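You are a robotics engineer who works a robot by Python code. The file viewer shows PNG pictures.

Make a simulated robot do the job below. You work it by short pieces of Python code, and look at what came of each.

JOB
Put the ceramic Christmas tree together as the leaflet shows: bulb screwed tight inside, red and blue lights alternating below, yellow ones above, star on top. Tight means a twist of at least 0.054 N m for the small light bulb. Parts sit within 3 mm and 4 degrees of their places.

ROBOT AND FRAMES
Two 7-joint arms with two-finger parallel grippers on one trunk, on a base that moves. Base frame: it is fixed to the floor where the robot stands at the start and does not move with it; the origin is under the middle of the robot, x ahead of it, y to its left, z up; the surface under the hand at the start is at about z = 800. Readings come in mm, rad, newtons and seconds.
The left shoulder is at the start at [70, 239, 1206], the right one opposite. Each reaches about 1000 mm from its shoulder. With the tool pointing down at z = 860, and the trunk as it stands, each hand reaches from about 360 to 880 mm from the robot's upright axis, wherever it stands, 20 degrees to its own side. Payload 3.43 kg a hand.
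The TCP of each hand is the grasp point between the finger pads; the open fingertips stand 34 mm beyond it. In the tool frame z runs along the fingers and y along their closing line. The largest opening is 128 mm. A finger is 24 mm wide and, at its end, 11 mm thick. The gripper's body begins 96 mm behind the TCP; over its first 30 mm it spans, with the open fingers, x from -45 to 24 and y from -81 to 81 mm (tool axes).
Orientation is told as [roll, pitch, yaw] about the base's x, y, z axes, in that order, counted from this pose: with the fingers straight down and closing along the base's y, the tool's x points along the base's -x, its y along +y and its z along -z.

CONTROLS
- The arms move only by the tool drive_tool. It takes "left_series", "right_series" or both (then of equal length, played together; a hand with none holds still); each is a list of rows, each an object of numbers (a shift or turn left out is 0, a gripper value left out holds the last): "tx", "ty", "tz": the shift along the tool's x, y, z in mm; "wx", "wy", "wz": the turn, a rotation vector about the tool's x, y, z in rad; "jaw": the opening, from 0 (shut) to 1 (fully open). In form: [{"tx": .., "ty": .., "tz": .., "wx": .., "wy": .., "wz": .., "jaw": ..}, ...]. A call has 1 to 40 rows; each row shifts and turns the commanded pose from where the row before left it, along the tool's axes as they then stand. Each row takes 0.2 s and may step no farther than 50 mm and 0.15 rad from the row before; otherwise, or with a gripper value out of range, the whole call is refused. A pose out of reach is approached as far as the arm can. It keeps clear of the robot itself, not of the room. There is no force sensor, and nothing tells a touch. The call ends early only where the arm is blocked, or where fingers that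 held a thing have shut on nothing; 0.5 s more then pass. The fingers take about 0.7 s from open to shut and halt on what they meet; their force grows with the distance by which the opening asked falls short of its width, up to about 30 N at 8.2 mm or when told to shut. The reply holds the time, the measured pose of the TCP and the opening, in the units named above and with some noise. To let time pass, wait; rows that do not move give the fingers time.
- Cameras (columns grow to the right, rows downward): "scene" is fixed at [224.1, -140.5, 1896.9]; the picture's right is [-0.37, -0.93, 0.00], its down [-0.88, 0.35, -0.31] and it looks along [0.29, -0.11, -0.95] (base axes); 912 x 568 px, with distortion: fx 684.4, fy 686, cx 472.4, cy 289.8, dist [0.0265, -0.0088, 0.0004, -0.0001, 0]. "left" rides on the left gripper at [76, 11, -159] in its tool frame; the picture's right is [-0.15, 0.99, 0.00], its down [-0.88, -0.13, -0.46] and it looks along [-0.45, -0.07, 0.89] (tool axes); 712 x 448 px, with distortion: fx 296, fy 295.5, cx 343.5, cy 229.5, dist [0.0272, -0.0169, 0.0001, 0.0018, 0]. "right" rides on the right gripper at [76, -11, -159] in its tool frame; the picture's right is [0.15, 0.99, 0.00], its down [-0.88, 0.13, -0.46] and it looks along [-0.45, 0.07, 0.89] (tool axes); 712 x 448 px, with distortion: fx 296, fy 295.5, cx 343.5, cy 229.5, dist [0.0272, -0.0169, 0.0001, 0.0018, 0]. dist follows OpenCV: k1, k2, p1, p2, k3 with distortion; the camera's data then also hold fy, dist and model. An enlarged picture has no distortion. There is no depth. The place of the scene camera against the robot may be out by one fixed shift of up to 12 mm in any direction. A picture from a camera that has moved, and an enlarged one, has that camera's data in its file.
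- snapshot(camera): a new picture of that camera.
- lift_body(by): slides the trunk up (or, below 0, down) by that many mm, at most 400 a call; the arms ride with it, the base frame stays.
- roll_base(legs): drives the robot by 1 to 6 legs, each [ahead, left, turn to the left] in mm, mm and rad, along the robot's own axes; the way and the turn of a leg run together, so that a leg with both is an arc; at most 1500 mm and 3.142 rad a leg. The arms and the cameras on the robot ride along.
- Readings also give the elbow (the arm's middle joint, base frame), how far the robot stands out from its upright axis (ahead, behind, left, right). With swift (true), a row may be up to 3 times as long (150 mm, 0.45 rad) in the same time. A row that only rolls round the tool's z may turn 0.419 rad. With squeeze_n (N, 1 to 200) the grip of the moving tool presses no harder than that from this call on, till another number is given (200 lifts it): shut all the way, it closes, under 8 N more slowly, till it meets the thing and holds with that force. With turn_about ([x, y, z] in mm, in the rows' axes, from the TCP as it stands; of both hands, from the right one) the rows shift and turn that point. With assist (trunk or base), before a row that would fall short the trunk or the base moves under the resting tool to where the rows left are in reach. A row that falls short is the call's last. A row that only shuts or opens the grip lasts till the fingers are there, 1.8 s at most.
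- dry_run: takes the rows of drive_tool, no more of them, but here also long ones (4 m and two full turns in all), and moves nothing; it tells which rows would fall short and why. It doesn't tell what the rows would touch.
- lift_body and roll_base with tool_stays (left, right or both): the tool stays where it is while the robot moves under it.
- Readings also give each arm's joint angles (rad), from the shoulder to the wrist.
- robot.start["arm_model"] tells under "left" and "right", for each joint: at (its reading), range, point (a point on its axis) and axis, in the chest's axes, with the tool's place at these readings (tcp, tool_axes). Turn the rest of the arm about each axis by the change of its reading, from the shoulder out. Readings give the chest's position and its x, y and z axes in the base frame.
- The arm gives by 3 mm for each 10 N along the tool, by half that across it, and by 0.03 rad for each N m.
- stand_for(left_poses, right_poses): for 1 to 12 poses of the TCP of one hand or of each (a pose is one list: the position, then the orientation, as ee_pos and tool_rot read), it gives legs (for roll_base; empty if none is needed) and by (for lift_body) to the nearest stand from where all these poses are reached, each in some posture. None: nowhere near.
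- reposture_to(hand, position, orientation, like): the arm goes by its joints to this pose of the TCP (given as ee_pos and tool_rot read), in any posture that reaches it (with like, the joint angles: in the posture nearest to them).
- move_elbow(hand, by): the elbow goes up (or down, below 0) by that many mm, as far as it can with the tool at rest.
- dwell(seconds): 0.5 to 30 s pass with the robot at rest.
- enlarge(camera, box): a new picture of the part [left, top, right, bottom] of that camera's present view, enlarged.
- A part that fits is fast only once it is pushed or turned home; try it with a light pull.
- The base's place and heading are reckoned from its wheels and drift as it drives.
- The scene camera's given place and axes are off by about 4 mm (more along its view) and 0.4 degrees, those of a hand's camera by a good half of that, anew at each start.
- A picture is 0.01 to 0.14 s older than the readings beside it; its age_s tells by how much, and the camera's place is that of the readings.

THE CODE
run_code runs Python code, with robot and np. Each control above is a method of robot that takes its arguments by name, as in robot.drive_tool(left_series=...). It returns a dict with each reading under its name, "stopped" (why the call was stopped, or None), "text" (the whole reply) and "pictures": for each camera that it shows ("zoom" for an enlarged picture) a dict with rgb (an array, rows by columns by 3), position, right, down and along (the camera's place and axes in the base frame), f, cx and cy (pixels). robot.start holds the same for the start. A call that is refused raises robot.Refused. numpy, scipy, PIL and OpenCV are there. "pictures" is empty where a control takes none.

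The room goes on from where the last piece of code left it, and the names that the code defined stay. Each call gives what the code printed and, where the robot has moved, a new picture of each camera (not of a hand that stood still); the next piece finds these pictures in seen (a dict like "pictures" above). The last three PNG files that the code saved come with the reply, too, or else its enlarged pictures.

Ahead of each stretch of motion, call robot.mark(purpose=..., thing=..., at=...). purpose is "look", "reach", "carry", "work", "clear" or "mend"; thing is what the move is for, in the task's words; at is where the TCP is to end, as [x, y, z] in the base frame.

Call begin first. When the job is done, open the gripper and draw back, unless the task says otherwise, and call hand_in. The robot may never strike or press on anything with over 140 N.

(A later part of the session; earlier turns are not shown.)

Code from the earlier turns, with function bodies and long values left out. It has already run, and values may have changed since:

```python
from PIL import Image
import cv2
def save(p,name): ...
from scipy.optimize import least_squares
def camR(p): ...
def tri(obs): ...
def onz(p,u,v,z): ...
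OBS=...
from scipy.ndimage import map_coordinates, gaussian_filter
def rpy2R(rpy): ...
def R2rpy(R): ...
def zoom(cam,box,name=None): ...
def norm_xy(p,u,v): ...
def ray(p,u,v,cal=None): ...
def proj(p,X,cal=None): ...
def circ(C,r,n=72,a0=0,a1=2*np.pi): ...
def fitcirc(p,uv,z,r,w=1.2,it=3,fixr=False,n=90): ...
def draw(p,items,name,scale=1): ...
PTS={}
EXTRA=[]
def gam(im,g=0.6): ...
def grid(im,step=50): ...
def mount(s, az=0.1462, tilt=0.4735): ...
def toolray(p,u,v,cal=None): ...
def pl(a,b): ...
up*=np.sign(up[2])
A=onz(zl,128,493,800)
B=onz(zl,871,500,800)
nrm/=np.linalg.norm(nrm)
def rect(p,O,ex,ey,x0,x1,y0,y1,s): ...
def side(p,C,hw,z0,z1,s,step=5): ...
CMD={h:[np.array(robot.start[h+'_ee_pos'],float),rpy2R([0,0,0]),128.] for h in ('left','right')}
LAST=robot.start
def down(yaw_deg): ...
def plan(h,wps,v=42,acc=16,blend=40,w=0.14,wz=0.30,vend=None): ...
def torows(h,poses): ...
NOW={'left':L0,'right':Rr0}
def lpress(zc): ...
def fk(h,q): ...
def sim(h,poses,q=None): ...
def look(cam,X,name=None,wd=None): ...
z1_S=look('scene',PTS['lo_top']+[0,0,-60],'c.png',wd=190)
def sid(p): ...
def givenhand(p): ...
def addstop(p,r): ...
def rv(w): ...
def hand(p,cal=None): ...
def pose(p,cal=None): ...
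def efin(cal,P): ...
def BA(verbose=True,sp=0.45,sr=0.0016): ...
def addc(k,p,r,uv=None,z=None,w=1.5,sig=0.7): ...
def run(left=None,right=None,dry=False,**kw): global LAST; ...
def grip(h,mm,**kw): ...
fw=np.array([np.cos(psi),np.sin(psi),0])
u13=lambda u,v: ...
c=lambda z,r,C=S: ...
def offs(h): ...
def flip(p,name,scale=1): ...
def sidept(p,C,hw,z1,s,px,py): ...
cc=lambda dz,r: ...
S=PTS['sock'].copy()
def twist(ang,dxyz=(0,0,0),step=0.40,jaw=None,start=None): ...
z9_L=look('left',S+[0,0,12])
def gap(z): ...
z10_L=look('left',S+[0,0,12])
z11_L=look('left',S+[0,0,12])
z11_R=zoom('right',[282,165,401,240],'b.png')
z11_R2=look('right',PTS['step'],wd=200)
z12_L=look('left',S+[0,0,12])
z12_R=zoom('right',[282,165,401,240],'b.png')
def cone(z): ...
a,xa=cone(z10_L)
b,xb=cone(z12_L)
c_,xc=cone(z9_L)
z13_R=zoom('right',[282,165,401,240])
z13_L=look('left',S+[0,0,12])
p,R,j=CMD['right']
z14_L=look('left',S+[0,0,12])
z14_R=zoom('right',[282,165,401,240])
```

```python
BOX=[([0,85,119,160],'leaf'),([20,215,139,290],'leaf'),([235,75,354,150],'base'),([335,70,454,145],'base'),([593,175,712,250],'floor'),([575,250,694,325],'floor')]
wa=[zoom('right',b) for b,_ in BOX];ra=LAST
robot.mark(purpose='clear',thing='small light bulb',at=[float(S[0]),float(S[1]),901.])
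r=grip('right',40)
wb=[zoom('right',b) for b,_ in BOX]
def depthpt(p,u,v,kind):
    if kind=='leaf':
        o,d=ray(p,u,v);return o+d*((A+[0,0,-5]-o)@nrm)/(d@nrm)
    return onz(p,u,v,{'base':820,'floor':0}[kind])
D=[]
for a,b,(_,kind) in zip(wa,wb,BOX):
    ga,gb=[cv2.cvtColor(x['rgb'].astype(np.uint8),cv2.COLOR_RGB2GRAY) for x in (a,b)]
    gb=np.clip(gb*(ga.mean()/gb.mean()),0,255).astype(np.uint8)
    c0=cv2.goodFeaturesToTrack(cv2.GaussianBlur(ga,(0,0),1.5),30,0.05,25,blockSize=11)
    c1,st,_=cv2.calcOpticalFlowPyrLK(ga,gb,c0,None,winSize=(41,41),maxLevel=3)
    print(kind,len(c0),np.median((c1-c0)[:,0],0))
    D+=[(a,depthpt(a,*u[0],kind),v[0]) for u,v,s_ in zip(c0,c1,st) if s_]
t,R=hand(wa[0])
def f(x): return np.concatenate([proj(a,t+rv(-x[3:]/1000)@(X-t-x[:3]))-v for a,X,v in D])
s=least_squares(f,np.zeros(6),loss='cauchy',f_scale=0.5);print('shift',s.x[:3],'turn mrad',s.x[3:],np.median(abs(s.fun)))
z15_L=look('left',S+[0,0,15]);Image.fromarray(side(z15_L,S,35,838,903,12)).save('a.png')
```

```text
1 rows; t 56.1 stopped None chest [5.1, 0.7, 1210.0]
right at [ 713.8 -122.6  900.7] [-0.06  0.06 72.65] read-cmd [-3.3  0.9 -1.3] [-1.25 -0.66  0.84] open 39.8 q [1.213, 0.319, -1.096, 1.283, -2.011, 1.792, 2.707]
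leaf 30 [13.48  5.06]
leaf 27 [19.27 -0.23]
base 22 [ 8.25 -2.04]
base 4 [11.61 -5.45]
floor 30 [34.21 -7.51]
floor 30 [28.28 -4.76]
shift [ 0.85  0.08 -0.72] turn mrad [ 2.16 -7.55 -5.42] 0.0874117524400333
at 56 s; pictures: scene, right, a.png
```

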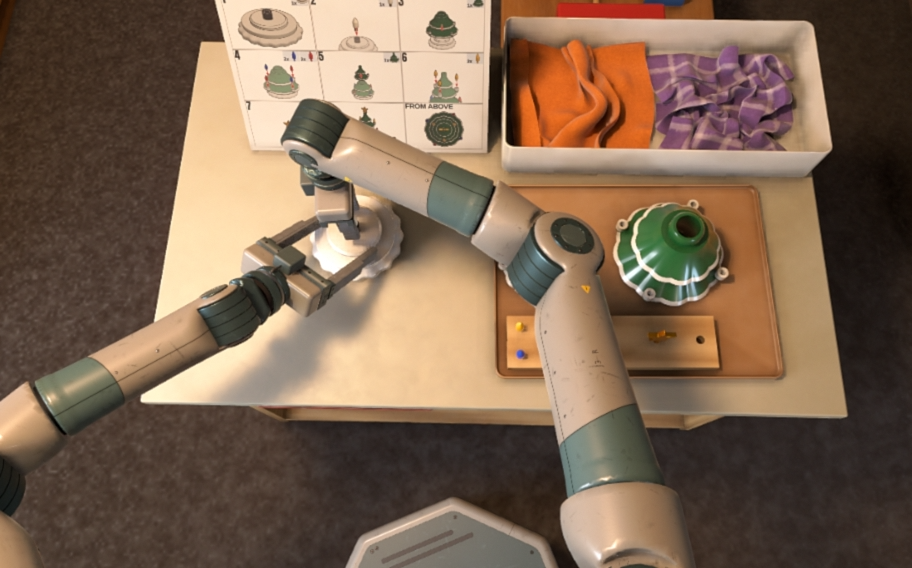

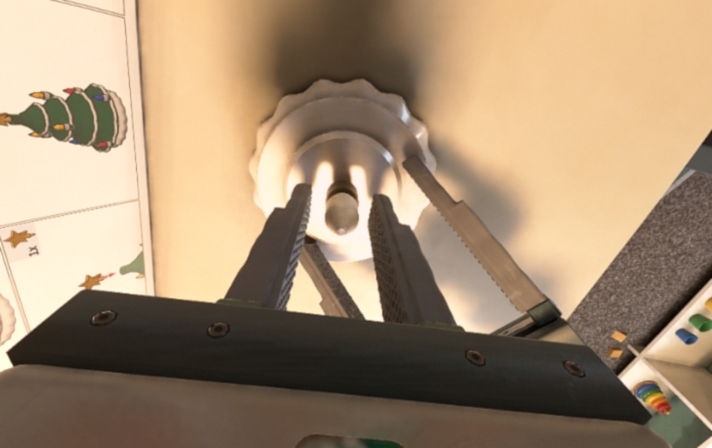

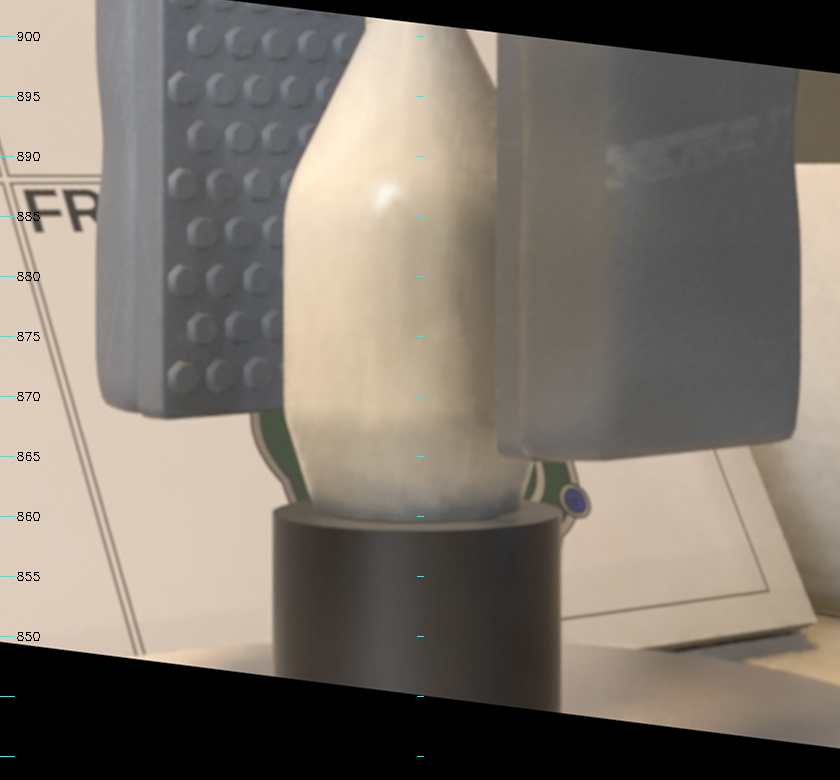

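```python
def lpark(tilt,psid,dist,zc):
    ps=np.radians(psid);R=rpy2R([0,np.radians(-tilt),ps]);f_=np.array([np.cos(ps),np.sin(ps),0])
    return np.array([S[0],S[1],zc])-dist*f_-R@np.array([76,0,-159.]),R
for tilt,psid in ((70,-57),(70,-50),(70,-42),(66,-50)):
    t,R=lpark(tilt,psid,420,968);pl_=plan('left',[(CMD['left'][0]+[0,0,35]-15*fw,None),(t,R,128)],blend=30,acc=10)
    print(tilt,psid,t,len(pl_),sim('left',pl_))
T=PTS['lo_top'].copy();print(T)
p,R,j=CMD['right']
def planyaw(wps,y0,y1,t0=0.15,t1=0.85,**kw):
    """path of positions with the yaw (deg, unwrapped) turned smoothly on the way"""
    path=plan('right',wps,**kw);n=len(path);u=np.clip((np.arange(1,n+1)/n-t0)/(t1-t0),0,1);u=0.5*u+0.5*(u*u*(3-2*u))
    return [(q[0],down(y0+(y1-y0)*a),q[2]) for q,a in zip(path,u)]
YAW=np.degrees(R2rpy(R)[2])-360;print(YAW,np.degrees(R2rpy(R)))
pr_=planyaw([(p+[0,0,100],None,44),([T[0]+1.8,T[1]-1.4,1010],None,76),([T[0]+1.8,T[1]-1.4,976],None)],YAW,-141.6,blend=[60,40],acc=12,vend=8)
for q in pr_: print(q[0],round(np.degrees(R2rpy(q[1])[2]),1),round(q[2]))
print(sim('right',pr_))
```

```text
70 -57 [581.34  84.67 985.04] 10 (array([ 1.22,  0.98, -1.57,  2.2 , -2.68,  0.33, -2.31]), array([ 323.52,  575.9 , 1114.88]), array([ 460.52,  270.63, 1065.78]))
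70 -50 [557.33  66.9  985.04] 10 (array([ 1.07,  0.93, -1.44,  2.33, -2.9 ,  0.62, -2.13]), array([ 323.7 ,  562.32, 1075.5 ]), array([ 414.75,  236.76, 1065.77]))
70 -42 [532.78  43.2  985.04] 10 (array([ 1.  ,  0.81, -1.42,  2.45, -3.07,  0.96, -2.  ]), array([ 342.94,  527.74, 1038.63]), array([ 367.95,  191.57, 1065.75]))
66 -50 [557.82  66.32 972.76] 10 (array([ 1.13,  0.91, -1.5 ,  2.33, -2.83,  0.65, -2.15]), array([ 334.69,  558.36, 1087.76]), array([ 419.2 ,  231.45, 1068.76]))
[ 491.29 -600.63  920.26]
-287.39720937064453 [ 0.   0.  72.6]
[ 717.1 -123.5  908.2] 72.6 40
[ 717.1  -123.5   925.47] 72.6 41
[ 716.82 -124.08  953.81] 72.6 42
[ 710.31 -138.    988.22] 78.9 44
[ 694.67 -171.41 1002.58] 87.1 47
[ 677.56 -207.97 1003.41] 96.8 50
[ 660.44 -244.53 1004.02] 107.9 52
[ 643.33 -281.09 1004.63] 119.9 55
[ 626.21 -317.65 1005.25] 132.5 57
[ 609.1  -354.22 1005.86] 145.5 59
[ 591.98 -390.78 1006.47] 158.5 62
[ 574.86 -427.34 1007.08] 171.1 64
[ 557.75 -463.9  1007.69] -176.9 67
[ 540.63 -500.46 1008.3 ] -165.8 69
[ 523.82 -536.37 1008.9 ] -156.1 72
[ 509.66 -566.64 1009.4 ] -147.9 74
[ 498.92 -589.57 1004.56] -141.6 76
[ 493.84 -600.43  990.9 ] -141.6 76
[ 493.09 -602.03  979.85] -141.6 76
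[ 493.09 -602.03  976.  ] -141.6 76
(array([ 1.1 ,  1.42, -1.02,  1.71, -1.63,  1.67, -0.4 ]), array([ 161.1 , -659.07, 1181.9 ]), array([ 493.07, -601.97, 1212.01]))
at 56 s; pictures: none, as the robot has not moved
```

```python
t,R=lpark(69,-59,420,972);pl_=plan('left',[(CMD['left'][0]+[0,0,35]-12*fw,None),(t,R,128)],blend=30,acc=10)
print(sim('left',pl_));r=run(left=pl_,dry=True)
if r['text'].startswith('every row'):
    robot.mark(purpose='clear',thing='tree base',at=t.tolist())
    r=run(left=pl_)
    r=run(right=pr_,dry=True)
    if r['text'].startswith('every row'):
        robot.mark(purpose='reach',thing='lower tier of the tree',at=[float(T[0]),float(T[1]),940.])
        r=run(right=pr_);print(r['right_elbow'])
        z16_R=look('right',T,'a.png',wd=130)
        z16_L=look('left',S+[0,0,0],wd=150);flip(z16_L,'b.png')
        flip(zoom('left',[300,160,620,340]),'c.png')
```

```text
(array([ 1.31,  0.98, -1.66,  2.16, -2.57,  0.26, -2.38]), array([ 330.29,  576.11, 1136.73]), array([ 475.2 ,  277.79, 1070.58]))
10 rows every row is in reach
10 rows; t 59.4 stopped None chest [5.5, 1.5, 1210.1]
left at [588.5  89.8 984.7] [  0.17 -69.04 -59.01] read-cmd [-0.21  0.84 -1.27] [-0.07 -1.29  2.55] open 127.7 q [1.292, 0.981, -1.637, 2.166, -2.566, 0.276, -2.402]
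20 rows every row is in reach
Traceback (most recent call last):
  File "code41", line 10, in <module>
    r=run(right=pr_);print(r['right_elbow'])
  File "code22", line 9, in run
    r=robot.drive_tool(**a,**kw);LAST=r
Refused: row 6 steps farther than a row can; nothing moved
at 59 s; pictures: scene, left
```

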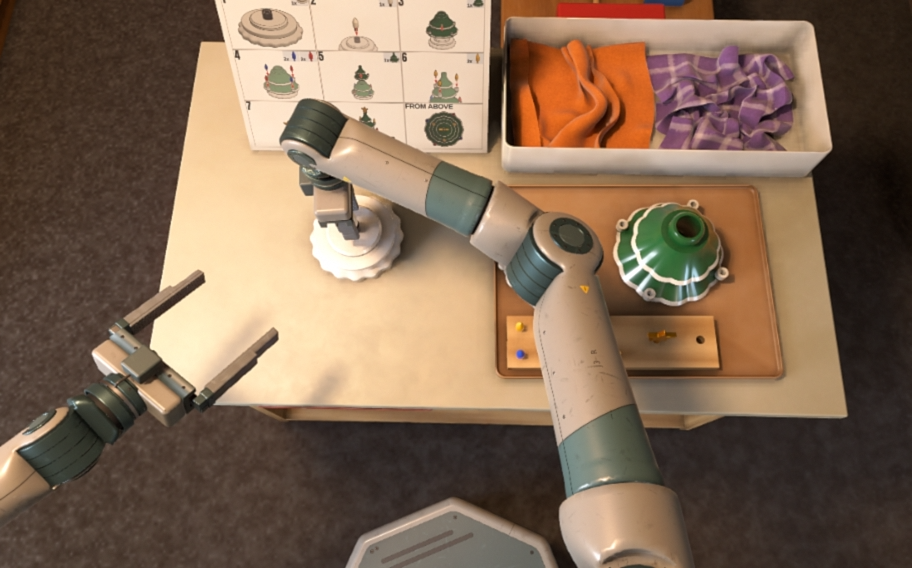

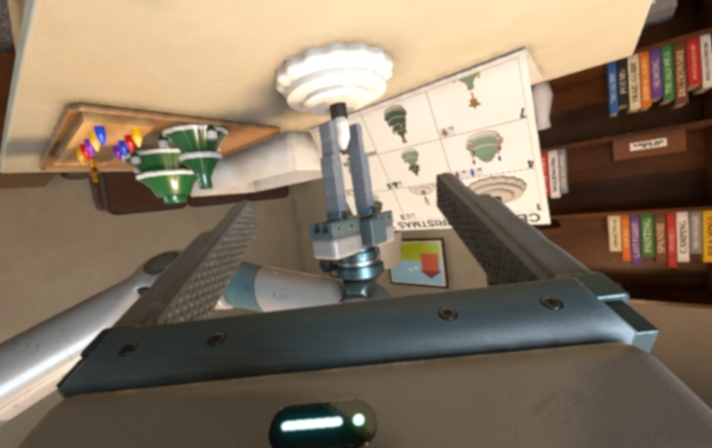

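```python
p,R,j=CMD['right']
pr_=plan('right',[(p+[0,0,100],down(76),44),([T[0]+1.8,T[1]-1.4,1010],down(-148),76),([T[0]+1.8,T[1]-1.4,974],down(-141.6))],blend=[60,40],acc=12,vend=8,w=0.145)
r=run(right=pr_,dry=True)
if r['text'].startswith('every row'):
    r=run(right=pr_);print(r['right_elbow'])
    z16_R=look('right',T,'a.png',wd=130)
    z16_L=look('left',S+[0,0,0],wd=150);flip(z16_L,'b.png')
    flip(zoom('left',[300,120,570,250]),'c.png')
```

```text
25 rows every row is in reach
25 rows; t 65.5 stopped None chest [3.9, -0.9, 1209.0]
right at [ 491.6 -599.6  972.9] [  -0.06    0.06 -141.29] read-cmd [-1.49  2.43 -1.1 ] [ 1.41 -0.16  5.39] open 75.7 q [1.318, 1.443, -1.278, 1.726, -1.597, 1.613, -0.394]
[155.0, -660.8, 1192.8]
at 66 s; pictures: scene, right, a.png, b.png, c.png
```

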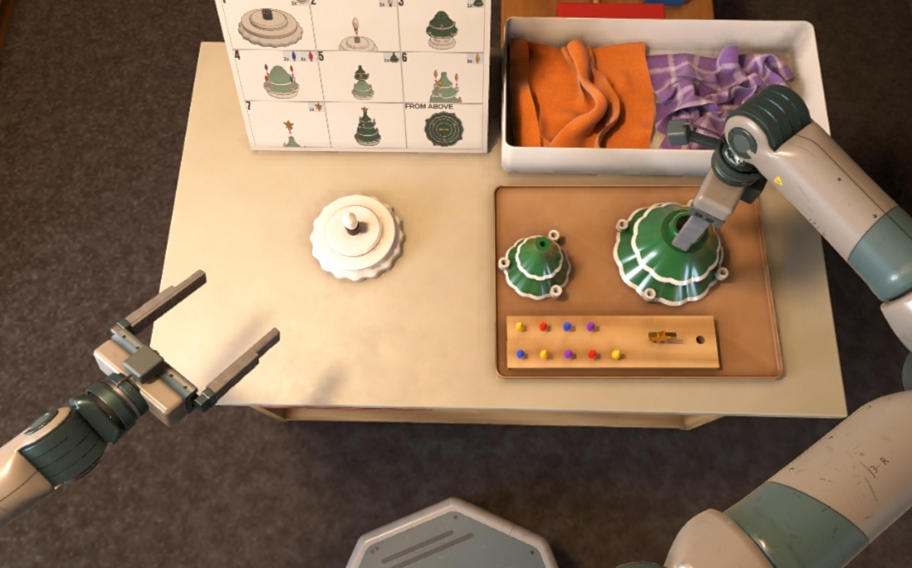

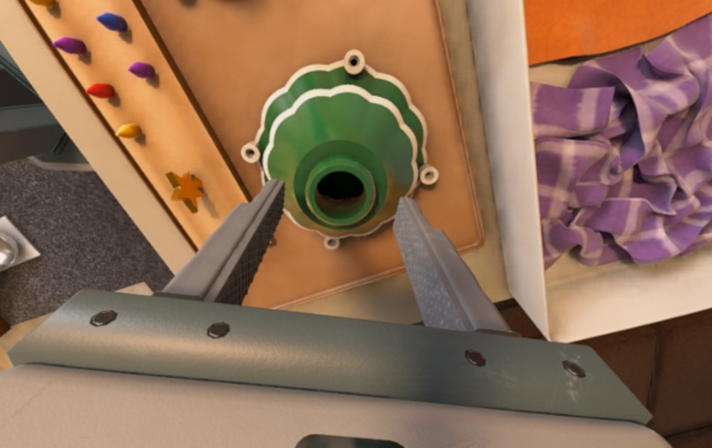

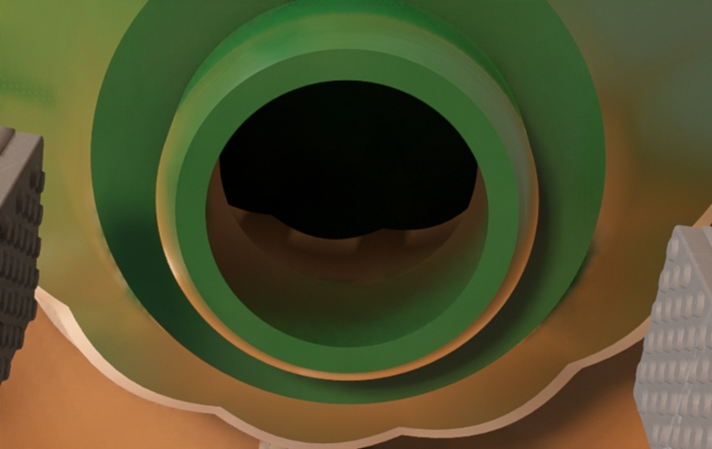

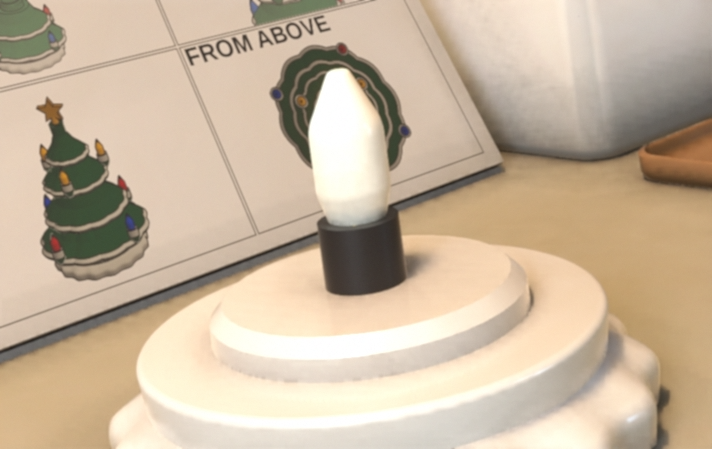

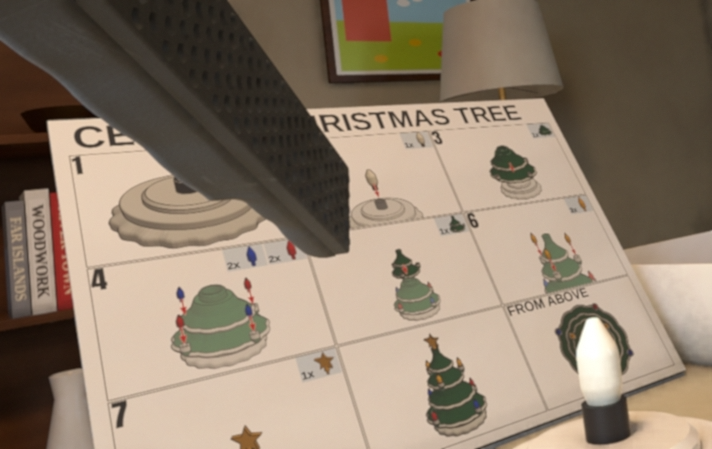

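```python
addc('lo_top',z16_R,18.7,w=1.5);addc('lo_top',z1_S,18.7,w=1.0)
PTS['lo_d']=2*np.array([T[0],T[1],831.5])-PTS['lo_b'];OBS['lo_d']=[]
zz={}
for k in ('lo_a','lo_b','lo_c','lo_d'):
    zz[k]=look('right',PTS[k]);addc(k,zz[k],9.1,w=2.0)
addc('lo_d',z1_S,9.1,w=2)
z16_S=look('scene',S);print('base now',fitcirc(z16_S,proj(z16_S,PTS['step']),PTS['step'][2],42),proj(z16_S,PTS['step']))
addc('step',z16_L,42,w=2.5);print(proj(z16_L,PTS['step']))
EXTRA.append(lambda cal,P:np.r_[(np.array([P[k][2] for k in ('lo_b','lo_c','lo_d')])-P['lo_a'][2])/0.2,((P['lo_a']+P['lo_c'])/2-P['lo_top'])[:2]/0.2,((P['lo_b']+P['lo_d'])/2-P['lo_top'])[:2]/0.2])
BA(['sock','step','lo_top','lo_a','lo_b','lo_c','lo_d','up_a','up_top','blk2'])
T=PTS['lo_top'].copy();S=PTS['sock'].copy()
for k in ('lo_a','lo_b','lo_c','lo_d'): d=PTS[k]-T;print(k,np.hypot(*d[:2]),np.degrees(np.arctan2(d[1],d[0])),d[2])
for k in ('up_a','up_b','up_c'): d=PTS[k]-PTS['up_top'];print(k,np.hypot(*d[:2]),np.degrees(np.arctan2(d[1],d[0])),d[2])
save(zz['lo_a'],'a.png')
Image.fromarray(rect(z16_S,np.array([S[0],S[1],808]),np.array([np.cos(np.radians(-111.6)),np.sin(np.radians(-111.6)),0]),np.array([np.cos(np.radians(-21.6)),np.sin(np.radians(-21.6)),0]),-90,90,-90,90,4)).save('b.png')
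ex_=(B-A)/np.linalg.norm(B-A);zf=zoom('scene',[385,90,495,160])
Image.fromarray(rect(zf,A,ex_,up,280,420,0,100,7)).save('c.png')
```

```text
circle lo_top right [346.63 218.86] r 18.98 0.03 0.98
circle lo_top scene [511.45 216.12] r 18.8 0.06 0.99
circle lo_a right [346.5  219.92] r 9.05 0.03 0.99
circle lo_b right [345.   223.78] r 9.08 0.03 0.98
circle lo_c right [347.42 225.23] r 9.07 0.04 0.74
circle lo_d right [349.84 220.11] r 9.03 0.03 0.99
circle lo_d scene [535.08 109.42] r 9.08 0.06 0.67
base now (array([464.62, 312.51]), np.float64(41.95787619349527), 0.05310066298704186, 0.9666666666666667) [463.65 313.27]
circle step left [344.92 167.29] r 42.39 0.18 0.47
[347.97 161.28]
scene [-5.65  1.9   6.13] [ 0.12  0.14 -0.01] sd [1.84 2.13 0.93]
left [ 0.24 -0.86 -1.42] [0.11 0.02 0.08] sd [0.37 0.41 0.63]
right [ 1.71 -2.5   5.54] [ 0.15 -0.05  0.12] sd [0.3  0.37 0.59]
fin [-0.11  0.02 -0.37] [-0. -0.  0.] sd [0.09 0.16 0.42]
 stop right 4.3 -read [0.   0.4  0.21] [ 0.33  0.14 -0.33] -given [ 2.67 -0.74  0.08] [ 1.86 -1.18  1.78]
 stop left 11.0 -read [-0.37 -0.19  0.11] [-0.59  0.33 -0.34] -given [ 1.13 -0.81 -1.  ] [-2.62 -0.17 -1.32]
 stop right 18.1 -read [0.02 0.28 0.06] [0.28 0.1  0.01] -given [ 1.97 -1.23 -0.6 ] [ 1.14 -1.33  0.09]
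 stop right 48.9 -read [-0.19  0.44  0.07] [ 0.16 -0.16 -0.  ] -given [ 0.3  -2.14 -0.16] [-2.1   0.29 -1.05]
 stop right 65.5 -read [-0.02 -0.83 -0.01] [ 0.18 -0.36 -0.5 ] -given [-0.4  -1.88 -0.12] [1.51 1.07 0.31]
 stop left 65.5 -read [ 0.19  0.24 -0.37] [1.46 0.21 0.9 ] -given [ 0.45  0.63 -0.38] [ 0.66 -1.04  1.32]
up_top [ 550.12 -383.71  913.22] sd [0.27 0.29 0.59] [0.1, 0.1, 0.1, 0.1]
up_a [ 494.82 -391.8   832.5 ] sd [0.28 0.27 0.59] [0.3, 0.2, 0.5, 0.1, 0.1, 0.3]
sock [ 714.34 -120.61  859.06] sd [0.28 0.3  0.42] [0.2, 0.6, 0.4, 0.2, 0.5]
lo_a [ 560.14 -542.58  832.18] sd [0.35 0.35 0.76] [0.3, 0.1, 0.2]
lo_top [ 491.   -600.1   920.99] sd [0.31 0.37 0.71] [0.2, 0.3, 0.3, 0.1]
blk2 [ 364.19 -613.57  818.88] sd [0.45 0.43 0.9 ] [1.8, 0.8, 0.8, 0.3]
step [ 714.33 -120.57  841.43] sd [0.28 0.3  0.42] [0.1, 0.1, 0.4, 0.1, 0.3, 0.7, 0.3]
lo_b [ 433.49 -530.9   832.14] sd [0.31 0.33 0.76] [0.1, 0.6, 0.2]
lo_c [ 421.8  -657.62  832.18] sd [0.35 0.44 0.77] [0.4, 0.2, 0.3]
lo_d [ 548.5  -669.31  832.17] sd [0.38 0.48 0.79] [0.1, 0.2]
cost 43.7 161
lo_a 89.93469615575835 39.76108286311681 -88.8112549574314
lo_b 89.97945763465557 129.72999084715923 -88.84523992690129
lo_c 89.99153724082056 -140.26790256021025 -88.81225334650435
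lo_d 89.97903465258122 -50.27908932421023 -88.81982552317936
up_a 55.895970841797755 -171.67678287067238 -80.72197096701586
up_b 55.859236791179704 68.24332613267991 -80.73480530827953
up_c 55.92265681696961 -51.650099681687585 -80.71932661951314
at 66 s; pictures: a.png, b.png, c.png
```

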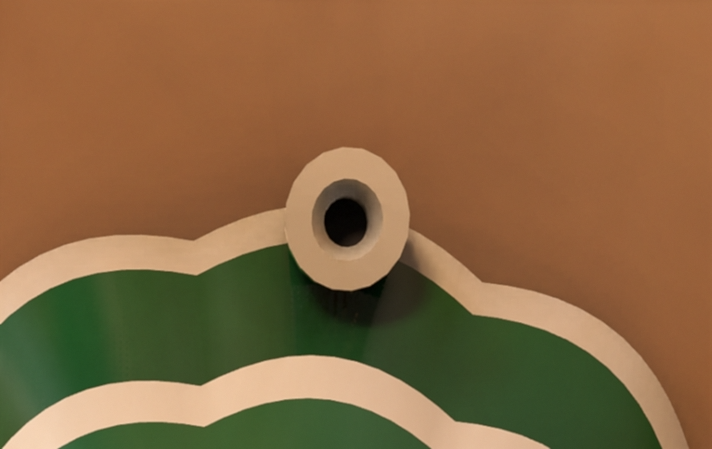

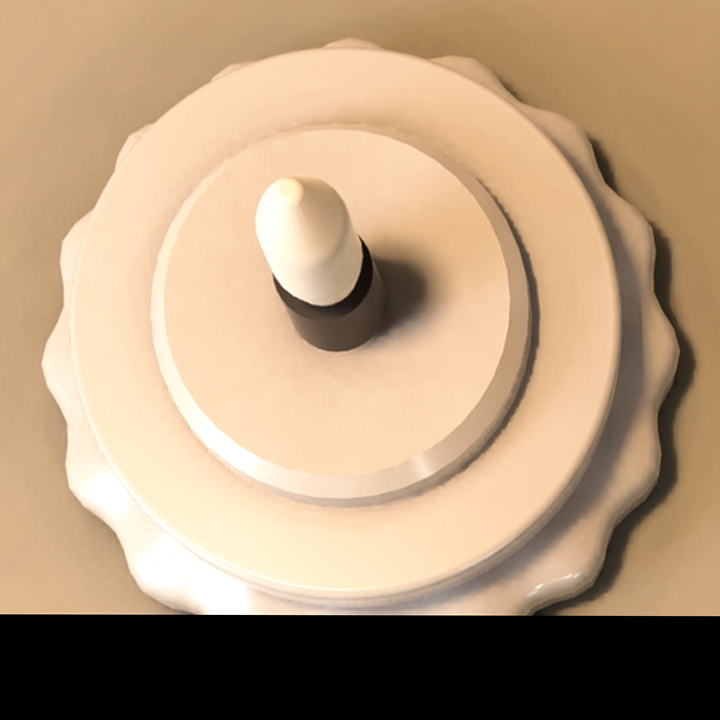

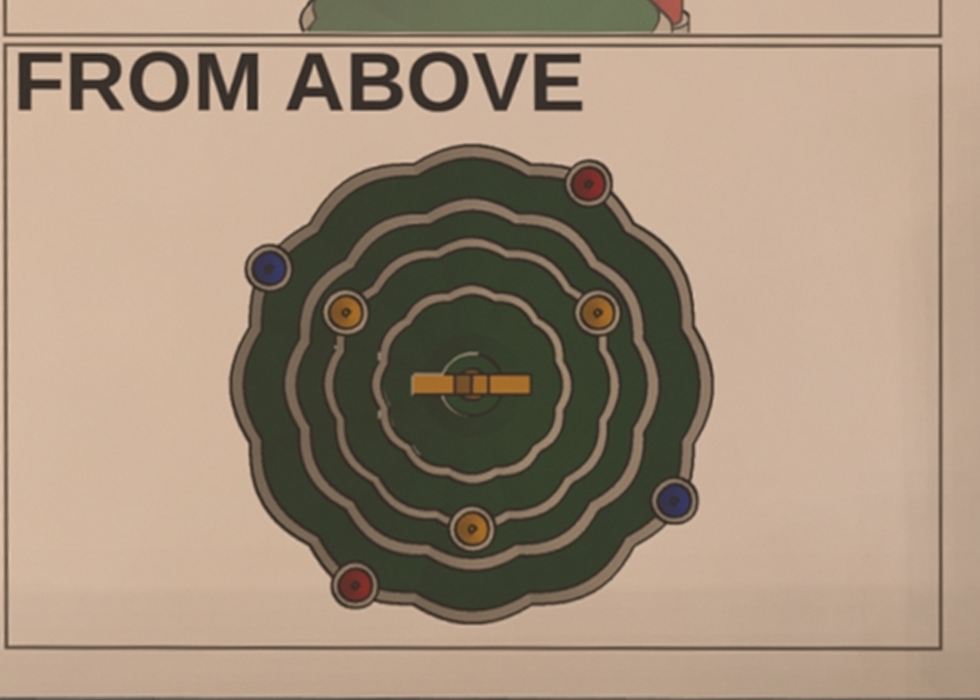

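```python
off=offs('right');print(off)
r=run(right=plan('right',[(np.array([T[0],T[1],940.5])-off,None)],v=15,acc=8,vend=5))
z17_R=zoom('right',[262,165,421,265],'a.png');t,R=hand(z17_R);q=fitcirc(z17_R,proj(z17_R,T),T[2],19,w=1.5,it=4);print(q,R.T@(onz(z17_R,*q[0],T[2])-t))
r=grip('right',0,squeeze_n=30)
z18_R=zoom('right',[262,165,421,265],'b.png');t,R=hand(z18_R);q=fitcirc(z18_R,proj(z18_R,T),T[2],19,w=1.5,it=4);print(q,R.T@(onz(z18_R,*q[0],T[2])-t))
flip(look('left',T+[0,0,-30]),'c.png')
```

```text
[-1.51  1.6  -1.11]
5 rows; t 66.9 stopped None chest [3.9, -0.9, 1209.0]
right at [ 490.6 -598.6  942.2] [  -0.06    0.06 -141.29] read-cmd [-1.92  3.1   0.59] [ 1.41 -0.16  5.39] open 75.7 q [1.262, 1.442, -1.302, 1.728, -1.616, 1.536, -0.393]
(array([355.13, 217.33]), np.float64(18.978396357076083), 0.028131952444979902, 0.9888888888888889) [-0.52  0.4  21.21]
1 rows; t 67.8 stopped None chest [3.8, -1.0, 1209.0]
right at [ 490.3 -598.7  942.1] [  -0.06    0.06 -141.41] read-cmd [-2.22  3.    0.49] [ 1.41 -0.16  3.39] open 51.7 q [1.262, 1.442, -1.3, 1.728, -1.616, 1.538, -0.393]
(array([352.3 , 216.15]), np.float64(19.03626355018208), 0.031552802649509104, 1.0) [-0.35 -0.03 21.11]
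at 68 s; pictures: scene, right, a.png, b.png, c.png
```

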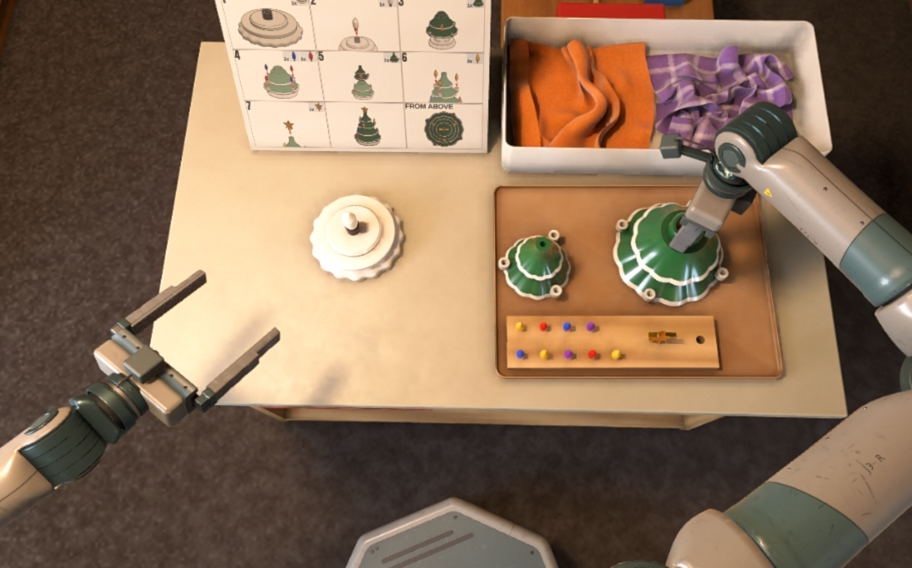

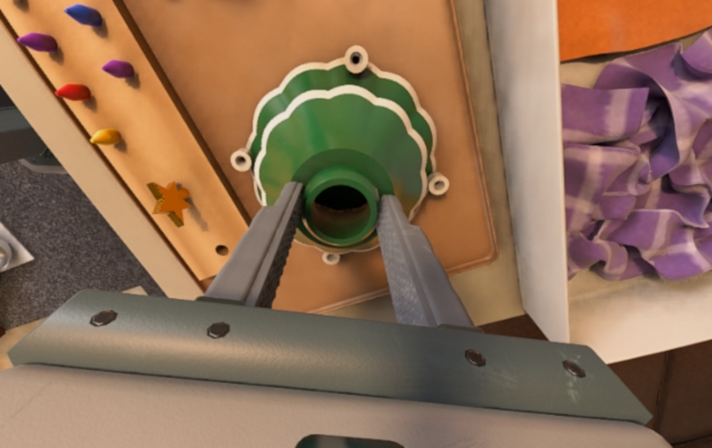

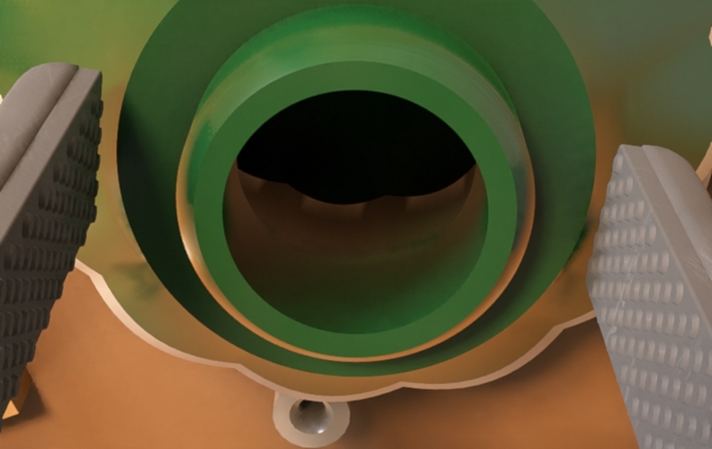

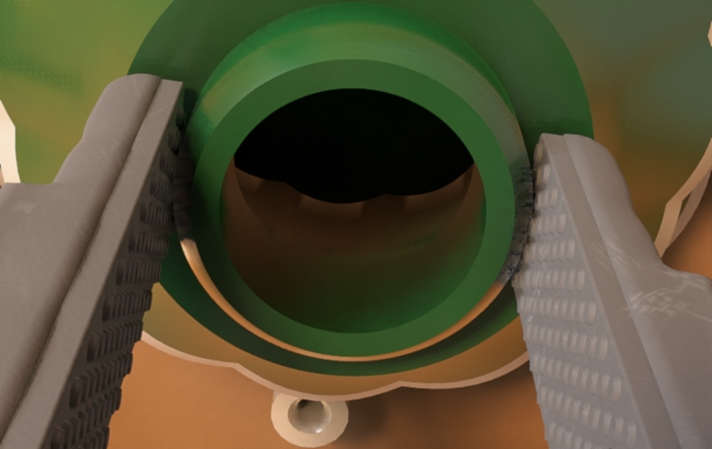

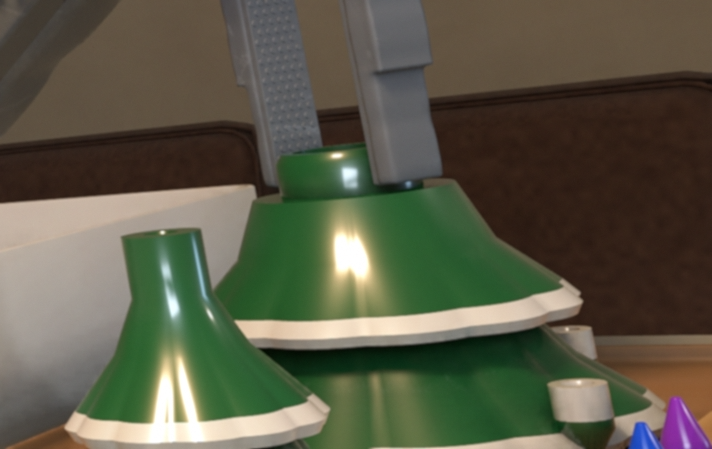

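```python
def inhand(z,Xt,r,w=1.5):
    t,R=hand(z);X=t+R@np.array(Xt);q=fitcirc(z,proj(z,X),X[2],r,w=w,it=4);return q,R.T@(onz(z,*q[0],X[2])-t)
t,R=hand(z18_R);HT={k:R.T@(PTS[k]-t) for k in ('lo_a','lo_b','lo_c','lo_d')}
def holders():
    t,R=hand(NOW['right']);return {k:inhand(look('right',t+R@HT[k]),HT[k],9.05,w=2.5)[1] for k in HT}
h0=holders();print(h0)
robot.mark(purpose='carry',thing='lower tier of the tree',at=[float(S[0]),float(S[1]),975.])
p,R,j=CMD['right']
r=run(right=plan('right',[(p+[0,0,25],None)],v=12,acc=5))
z=zoom('right',[262,165,421,265]);q,x=inhand(z,[-.35,0,21.1],19);print(q,x);h1=holders();print({k:h1[k]-h0[k] for k in h0})
if abs(q[0][1]-216.15)<3 and r['right_opening']>50:
    p,R,j=CMD['right']
    path=plan('right',[([p[0],p[1],1088],None),([S[0]+2.3,S[1]-1.8,1090],None),([S[0]+2.3,S[1]-1.8,996],None)],blend=[70,45],v=34,acc=6,vend=5)
    r=run(right=path,dry=True)
    if r['text'].startswith('every row'):
        r=run(right=path)
        z=zoom('right',[262,165,421,265]);print(inhand(z,[-.35,0,21.1],19));h2=holders();print({k:h2[k]-h0[k] for k in h0})
        z19_L=look('left',S+[0,0,20],wd=190);Image.fromarray(side(z19_L,S,115,800,945,4)).save('a.png')
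        z19_S=look('scene',S+[0,0,20],'b.png',wd=220)
```

```text
{'lo_a': array([ 89.93,  -1.65, 110.01]), 'lo_b': array([ -2.06, -90.19, 110.04]), 'lo_c': array([-90.62,   1.8 , 109.83]), 'lo_d': array([  1.31,  90.44, 109.84])}
5 rows; t 69.3 stopped None chest [4.0, -1.4, 1211.1]
right at [ 492.1 -599.3  964.6] [  -0.17    0.11 -141.46] read-cmd [-0.42  2.4  -2.01] [3.59 0.3  2.39] open 51.7 q [1.354, 1.447, -1.34, 1.731, -1.593, 1.587, -0.391]
(array([352.27, 215.95]), np.float64(19.069900886174313), 0.028694549941807423, 0.9666666666666667) [-0.32 -0.04 21.1 ]
{'lo_a': array([-0.02, -0.02,  0.  ]), 'lo_b': array([-0.06, -0.07,  0.  ]), 'lo_c': array([-0.14,  0.  ,  0.  ]), 'lo_d': array([ 0.  , -0.03,  0.  ])}
27 rows every row is in reach
27 rows; t 75.7 stopped None chest [5.2, 0.0, 1209.8]
right at [ 715.6 -120.   995.4] [  -0.11    0.   -141.35] read-cmd [-1.04  2.41 -0.6 ] [1.56 1.25 4.39] open 51.7 q [1.555, 0.379, -1.466, 1.302, -1.614, 1.658, 0.246]
((array([352.32, 216.25]), np.float64(19.16430315447503), 0.03193992980637006, 0.8888888888888888), array([-0.37, -0.03, 21.1 ]))
{'lo_a': array([ 0.1 , -0.04,  0.  ]), 'lo_b': array([ 0.08, -0.03,  0.  ]), 'lo_c': array([ 0.08, -0.  ,  0.  ]), 'lo_d': array([ 0.17, -0.04,  0.  ])}
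at 76 s; pictures: scene, right, a.png, b.png
```

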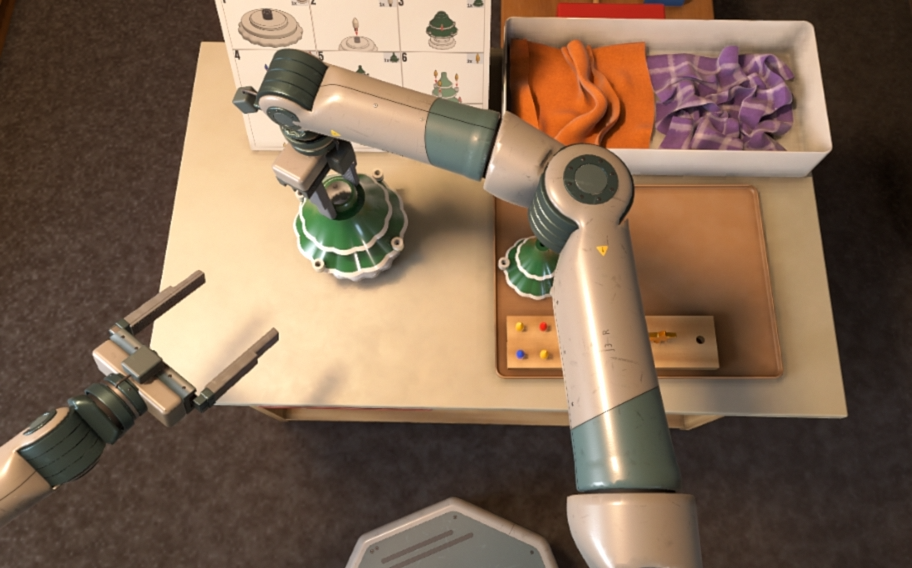

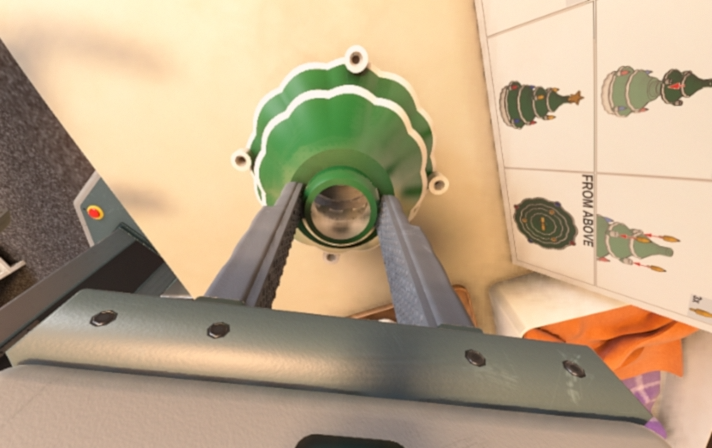

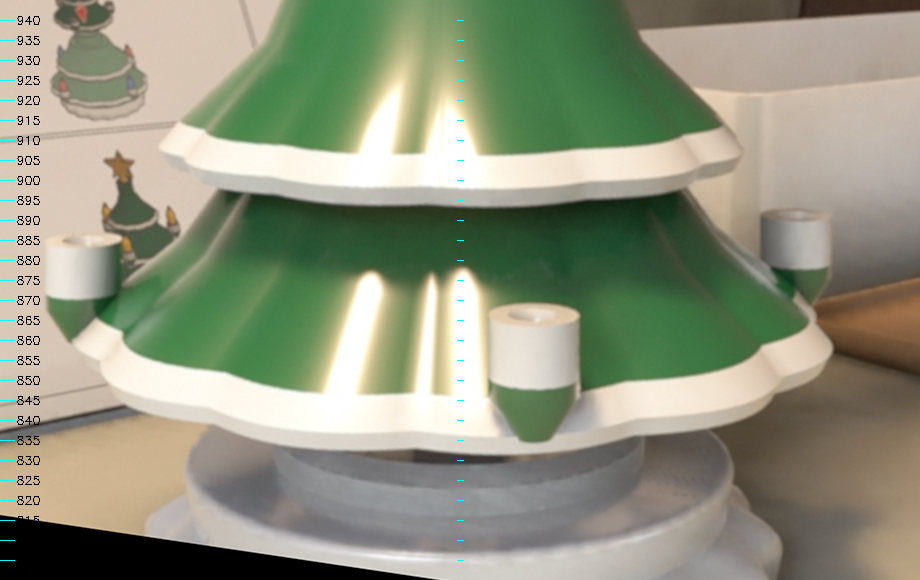

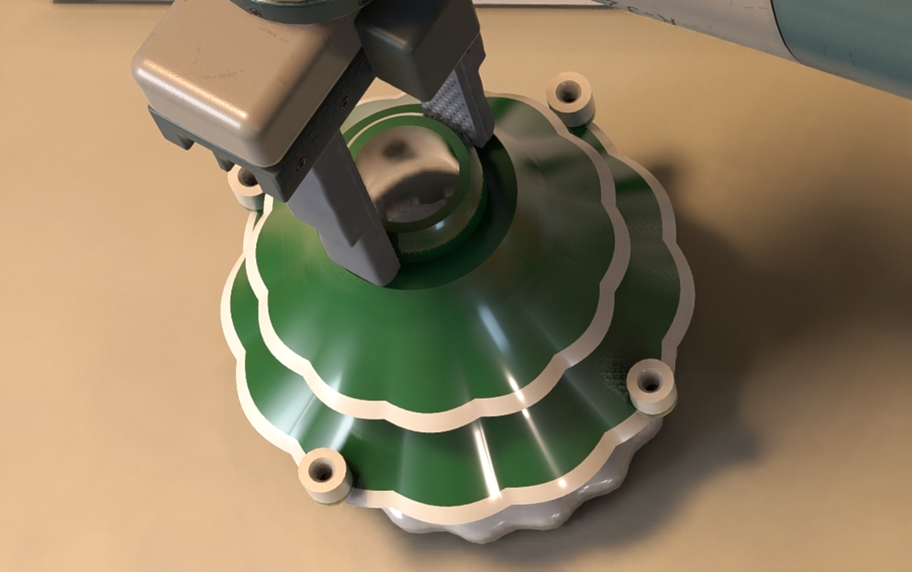

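```python
t,R=hand(NOW['right']);D=[]
for k in ('lo_b','lo_c','lo_d'):
    X=t+R@h2[k];z=look('scene',X);q=fitcirc(z,proj(z,X),X[2],9.05,w=2,it=4);Y=onz(z,*q[0],X[2]);D.append(Y-X);print(k,X,Y-X,q[1:])
Sb=onz(z16_S,464.62,312.51,PTS['step'][2])
C=t+R@np.mean(list(h2.values()),0)+np.mean(D,0);print('tier',C,'base',Sb,'d',C-Sb)
draw(z19_L,[circ(t+R@h2[k]+np.mean(D,0),9.05,20) for k in h2]+[circ([Sb[0],Sb[1],831.5],46),circ([Sb[0],Sb[1],831.5],66.5)],'a.png',1.4)
```

```text
lo_b [657.56 -50.6  885.54] [ 1.11 -0.39  0.  ] (np.float64(9.053040122261056), 0.0611440503463081, 0.9666666666666667)
lo_c [ 645.88 -177.78  885.56] [1.13 0.11 0.  ] (np.float64(9.057901630294074), 0.056690038425449174, 0.9444444444444444)
lo_d [ 773.08 -189.5   885.38] [0.78 0.26 0.  ] (np.float64(9.017937911913235), 0.06302356399463971, 0.9111111111111111)
tier [ 716.32 -120.04  885.47] base [ 714.43 -120.91  841.43] d [ 1.89  0.87 44.04]
at 76 s; pictures: a.png
```

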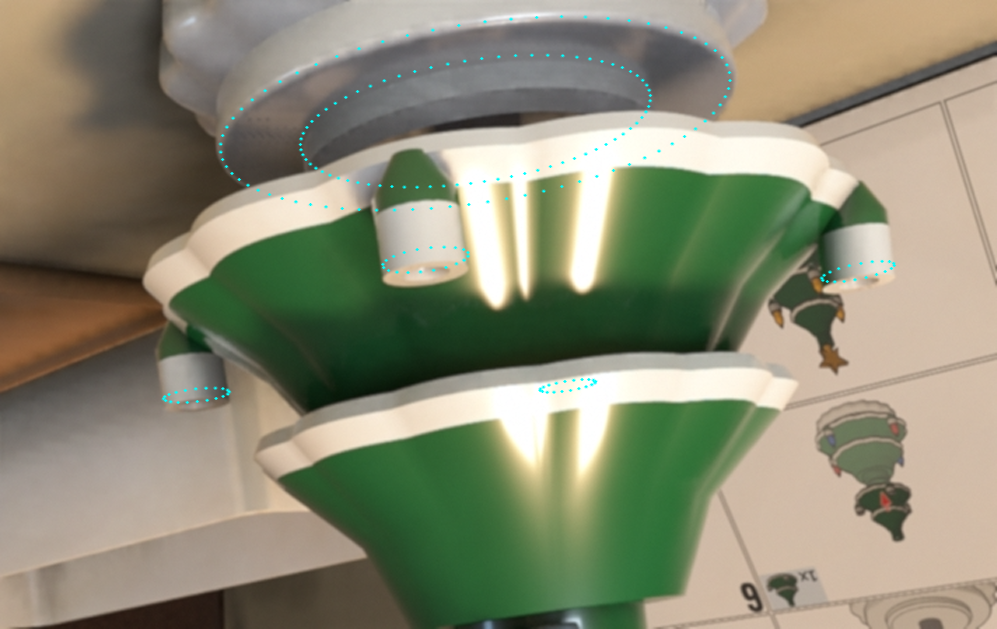

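```python
p,R,j=CMD['right']
r=run(right=plan('right',[(p+[-1.1,-0.85,-8],None),(p+[-1.1,-0.85,-25],None)],v=6,acc=3,vend=1.5,blend=4))
z=zoom('right',[262,165,421,265]);print(inhand(z,[-.35,0,21.1],19));h3=holders();print({k:h3[k]-h0[k] for k in h0})
z20_L=look('left',S+[0,0,10],wd=190);Image.fromarray(side(z20_L,S,115,790,935,4)).save('a.png')
```

```text
8 rows; t 77.5 stopped None chest [5.3, 0.1, 1209.8]
right at [ 714.2 -120.4  970.5] [  -0.11    0.   -141.35] read-cmd [-1.34  2.86 -0.5 ] [1.56 1.25 4.39] open 51.7 q [1.522, 0.384, -1.478, 1.309, -1.635, 1.627, 0.248]
((array([352.47, 216.32]), np.float64(19.152269624949394), 0.05530316993851514, 0.8888888888888888), array([-0.37, -0.01, 21.1 ]))
{'lo_a': array([ 0.1 , -0.04,  0.  ]), 'lo_b': array([ 0.08, -0.04,  0.  ]), 'lo_c': array([ 0.09, -0.02,  0.  ]), 'lo_d': array([ 0.16, -0.05,  0.  ])}
at 78 s; pictures: scene, right, a.png
```

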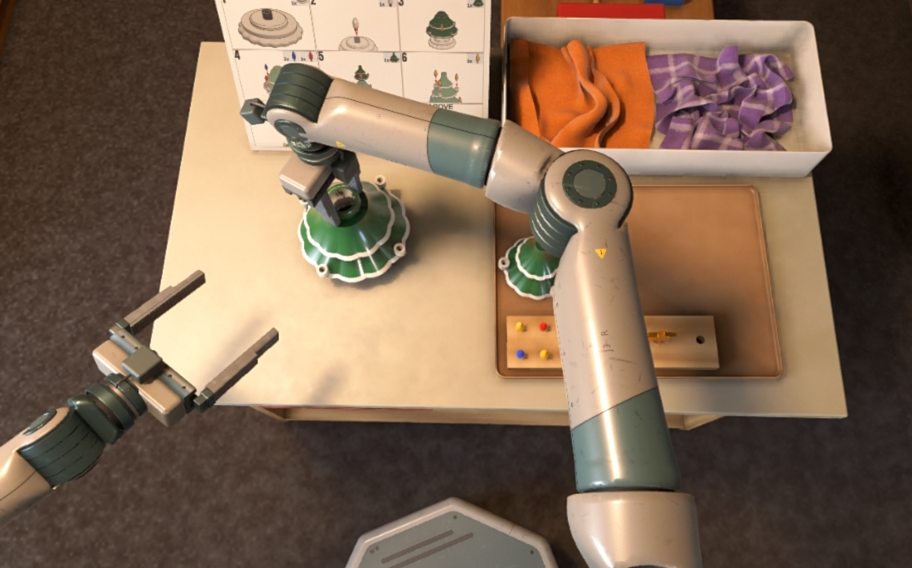

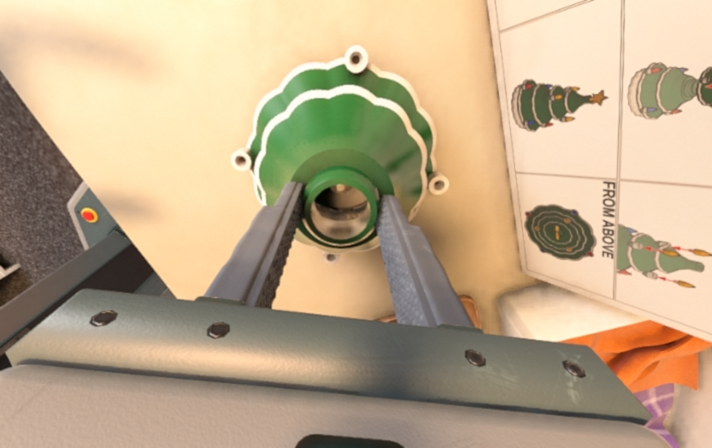

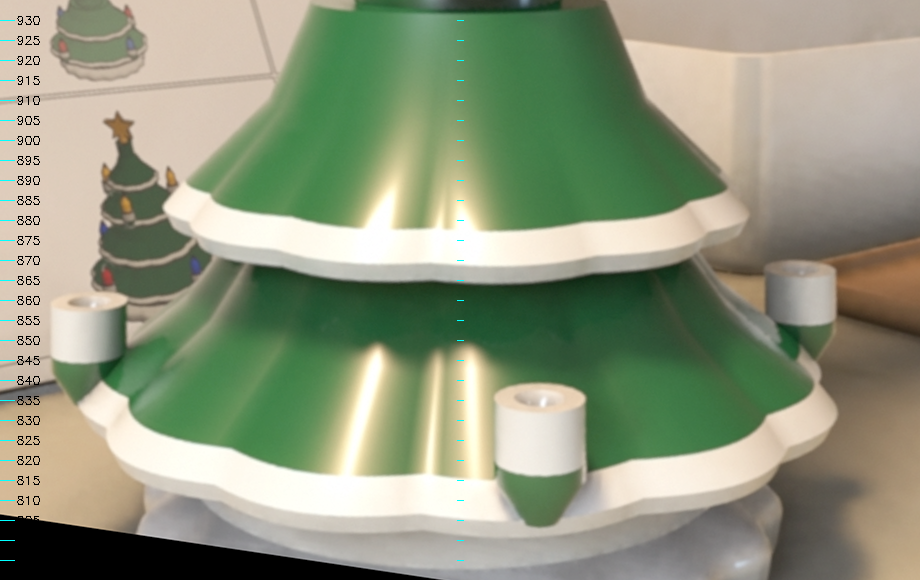

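```python
def vshift(za,zb,C,hw,z0,z1,s=6):
    a,b=[cv2.cvtColor(rect(z,np.array([C[0],C[1],0.]),EXL,np.array([0,0,1.]),-hw,hw,z0,z1,s),cv2.COLOR_RGB2GRAY).astype(np.float32) for z in (za,zb)]
    (dx,dy),_=cv2.phaseCorrelate(a,b,cv2.createHanningWindow(a.shape[::-1],cv2.CV_32F));return round(dx/s,2),round(-dy/s,2)
o,_=pose(NOW['left']);d=np.array([S[0]-o[0],S[1]-o[1],0]);d/=np.linalg.norm(d);EXL=np.cross(d,[0,0,1.])
p,R,j=CMD['right']
r=run(right=plan('right',[(p+[0,0,-6],None)],v=3,acc=2))
z21_L=look('left',S+[0,0,10],wd=190);Image.fromarray(side(z21_L,S,115,790,935,4)).save('a.png')
print(vshift(z20_L,z21_L,S,75,850,900))
```

```text
4 rows; t 78.6 stopped None chest [4.6, -0.9, 1208.6]
right at [ 715.2 -119.4  968.8] [   0.06    0.   -141.41] read-cmd [-0.34  3.86  3.8 ] [-0.78 -0.62  3.39] open 51.8 q [1.518, 0.382, -1.48, 1.306, -1.639, 1.623, 0.246]
(-0.98, -2.66)
at 79 s; pictures: scene, a.png
```

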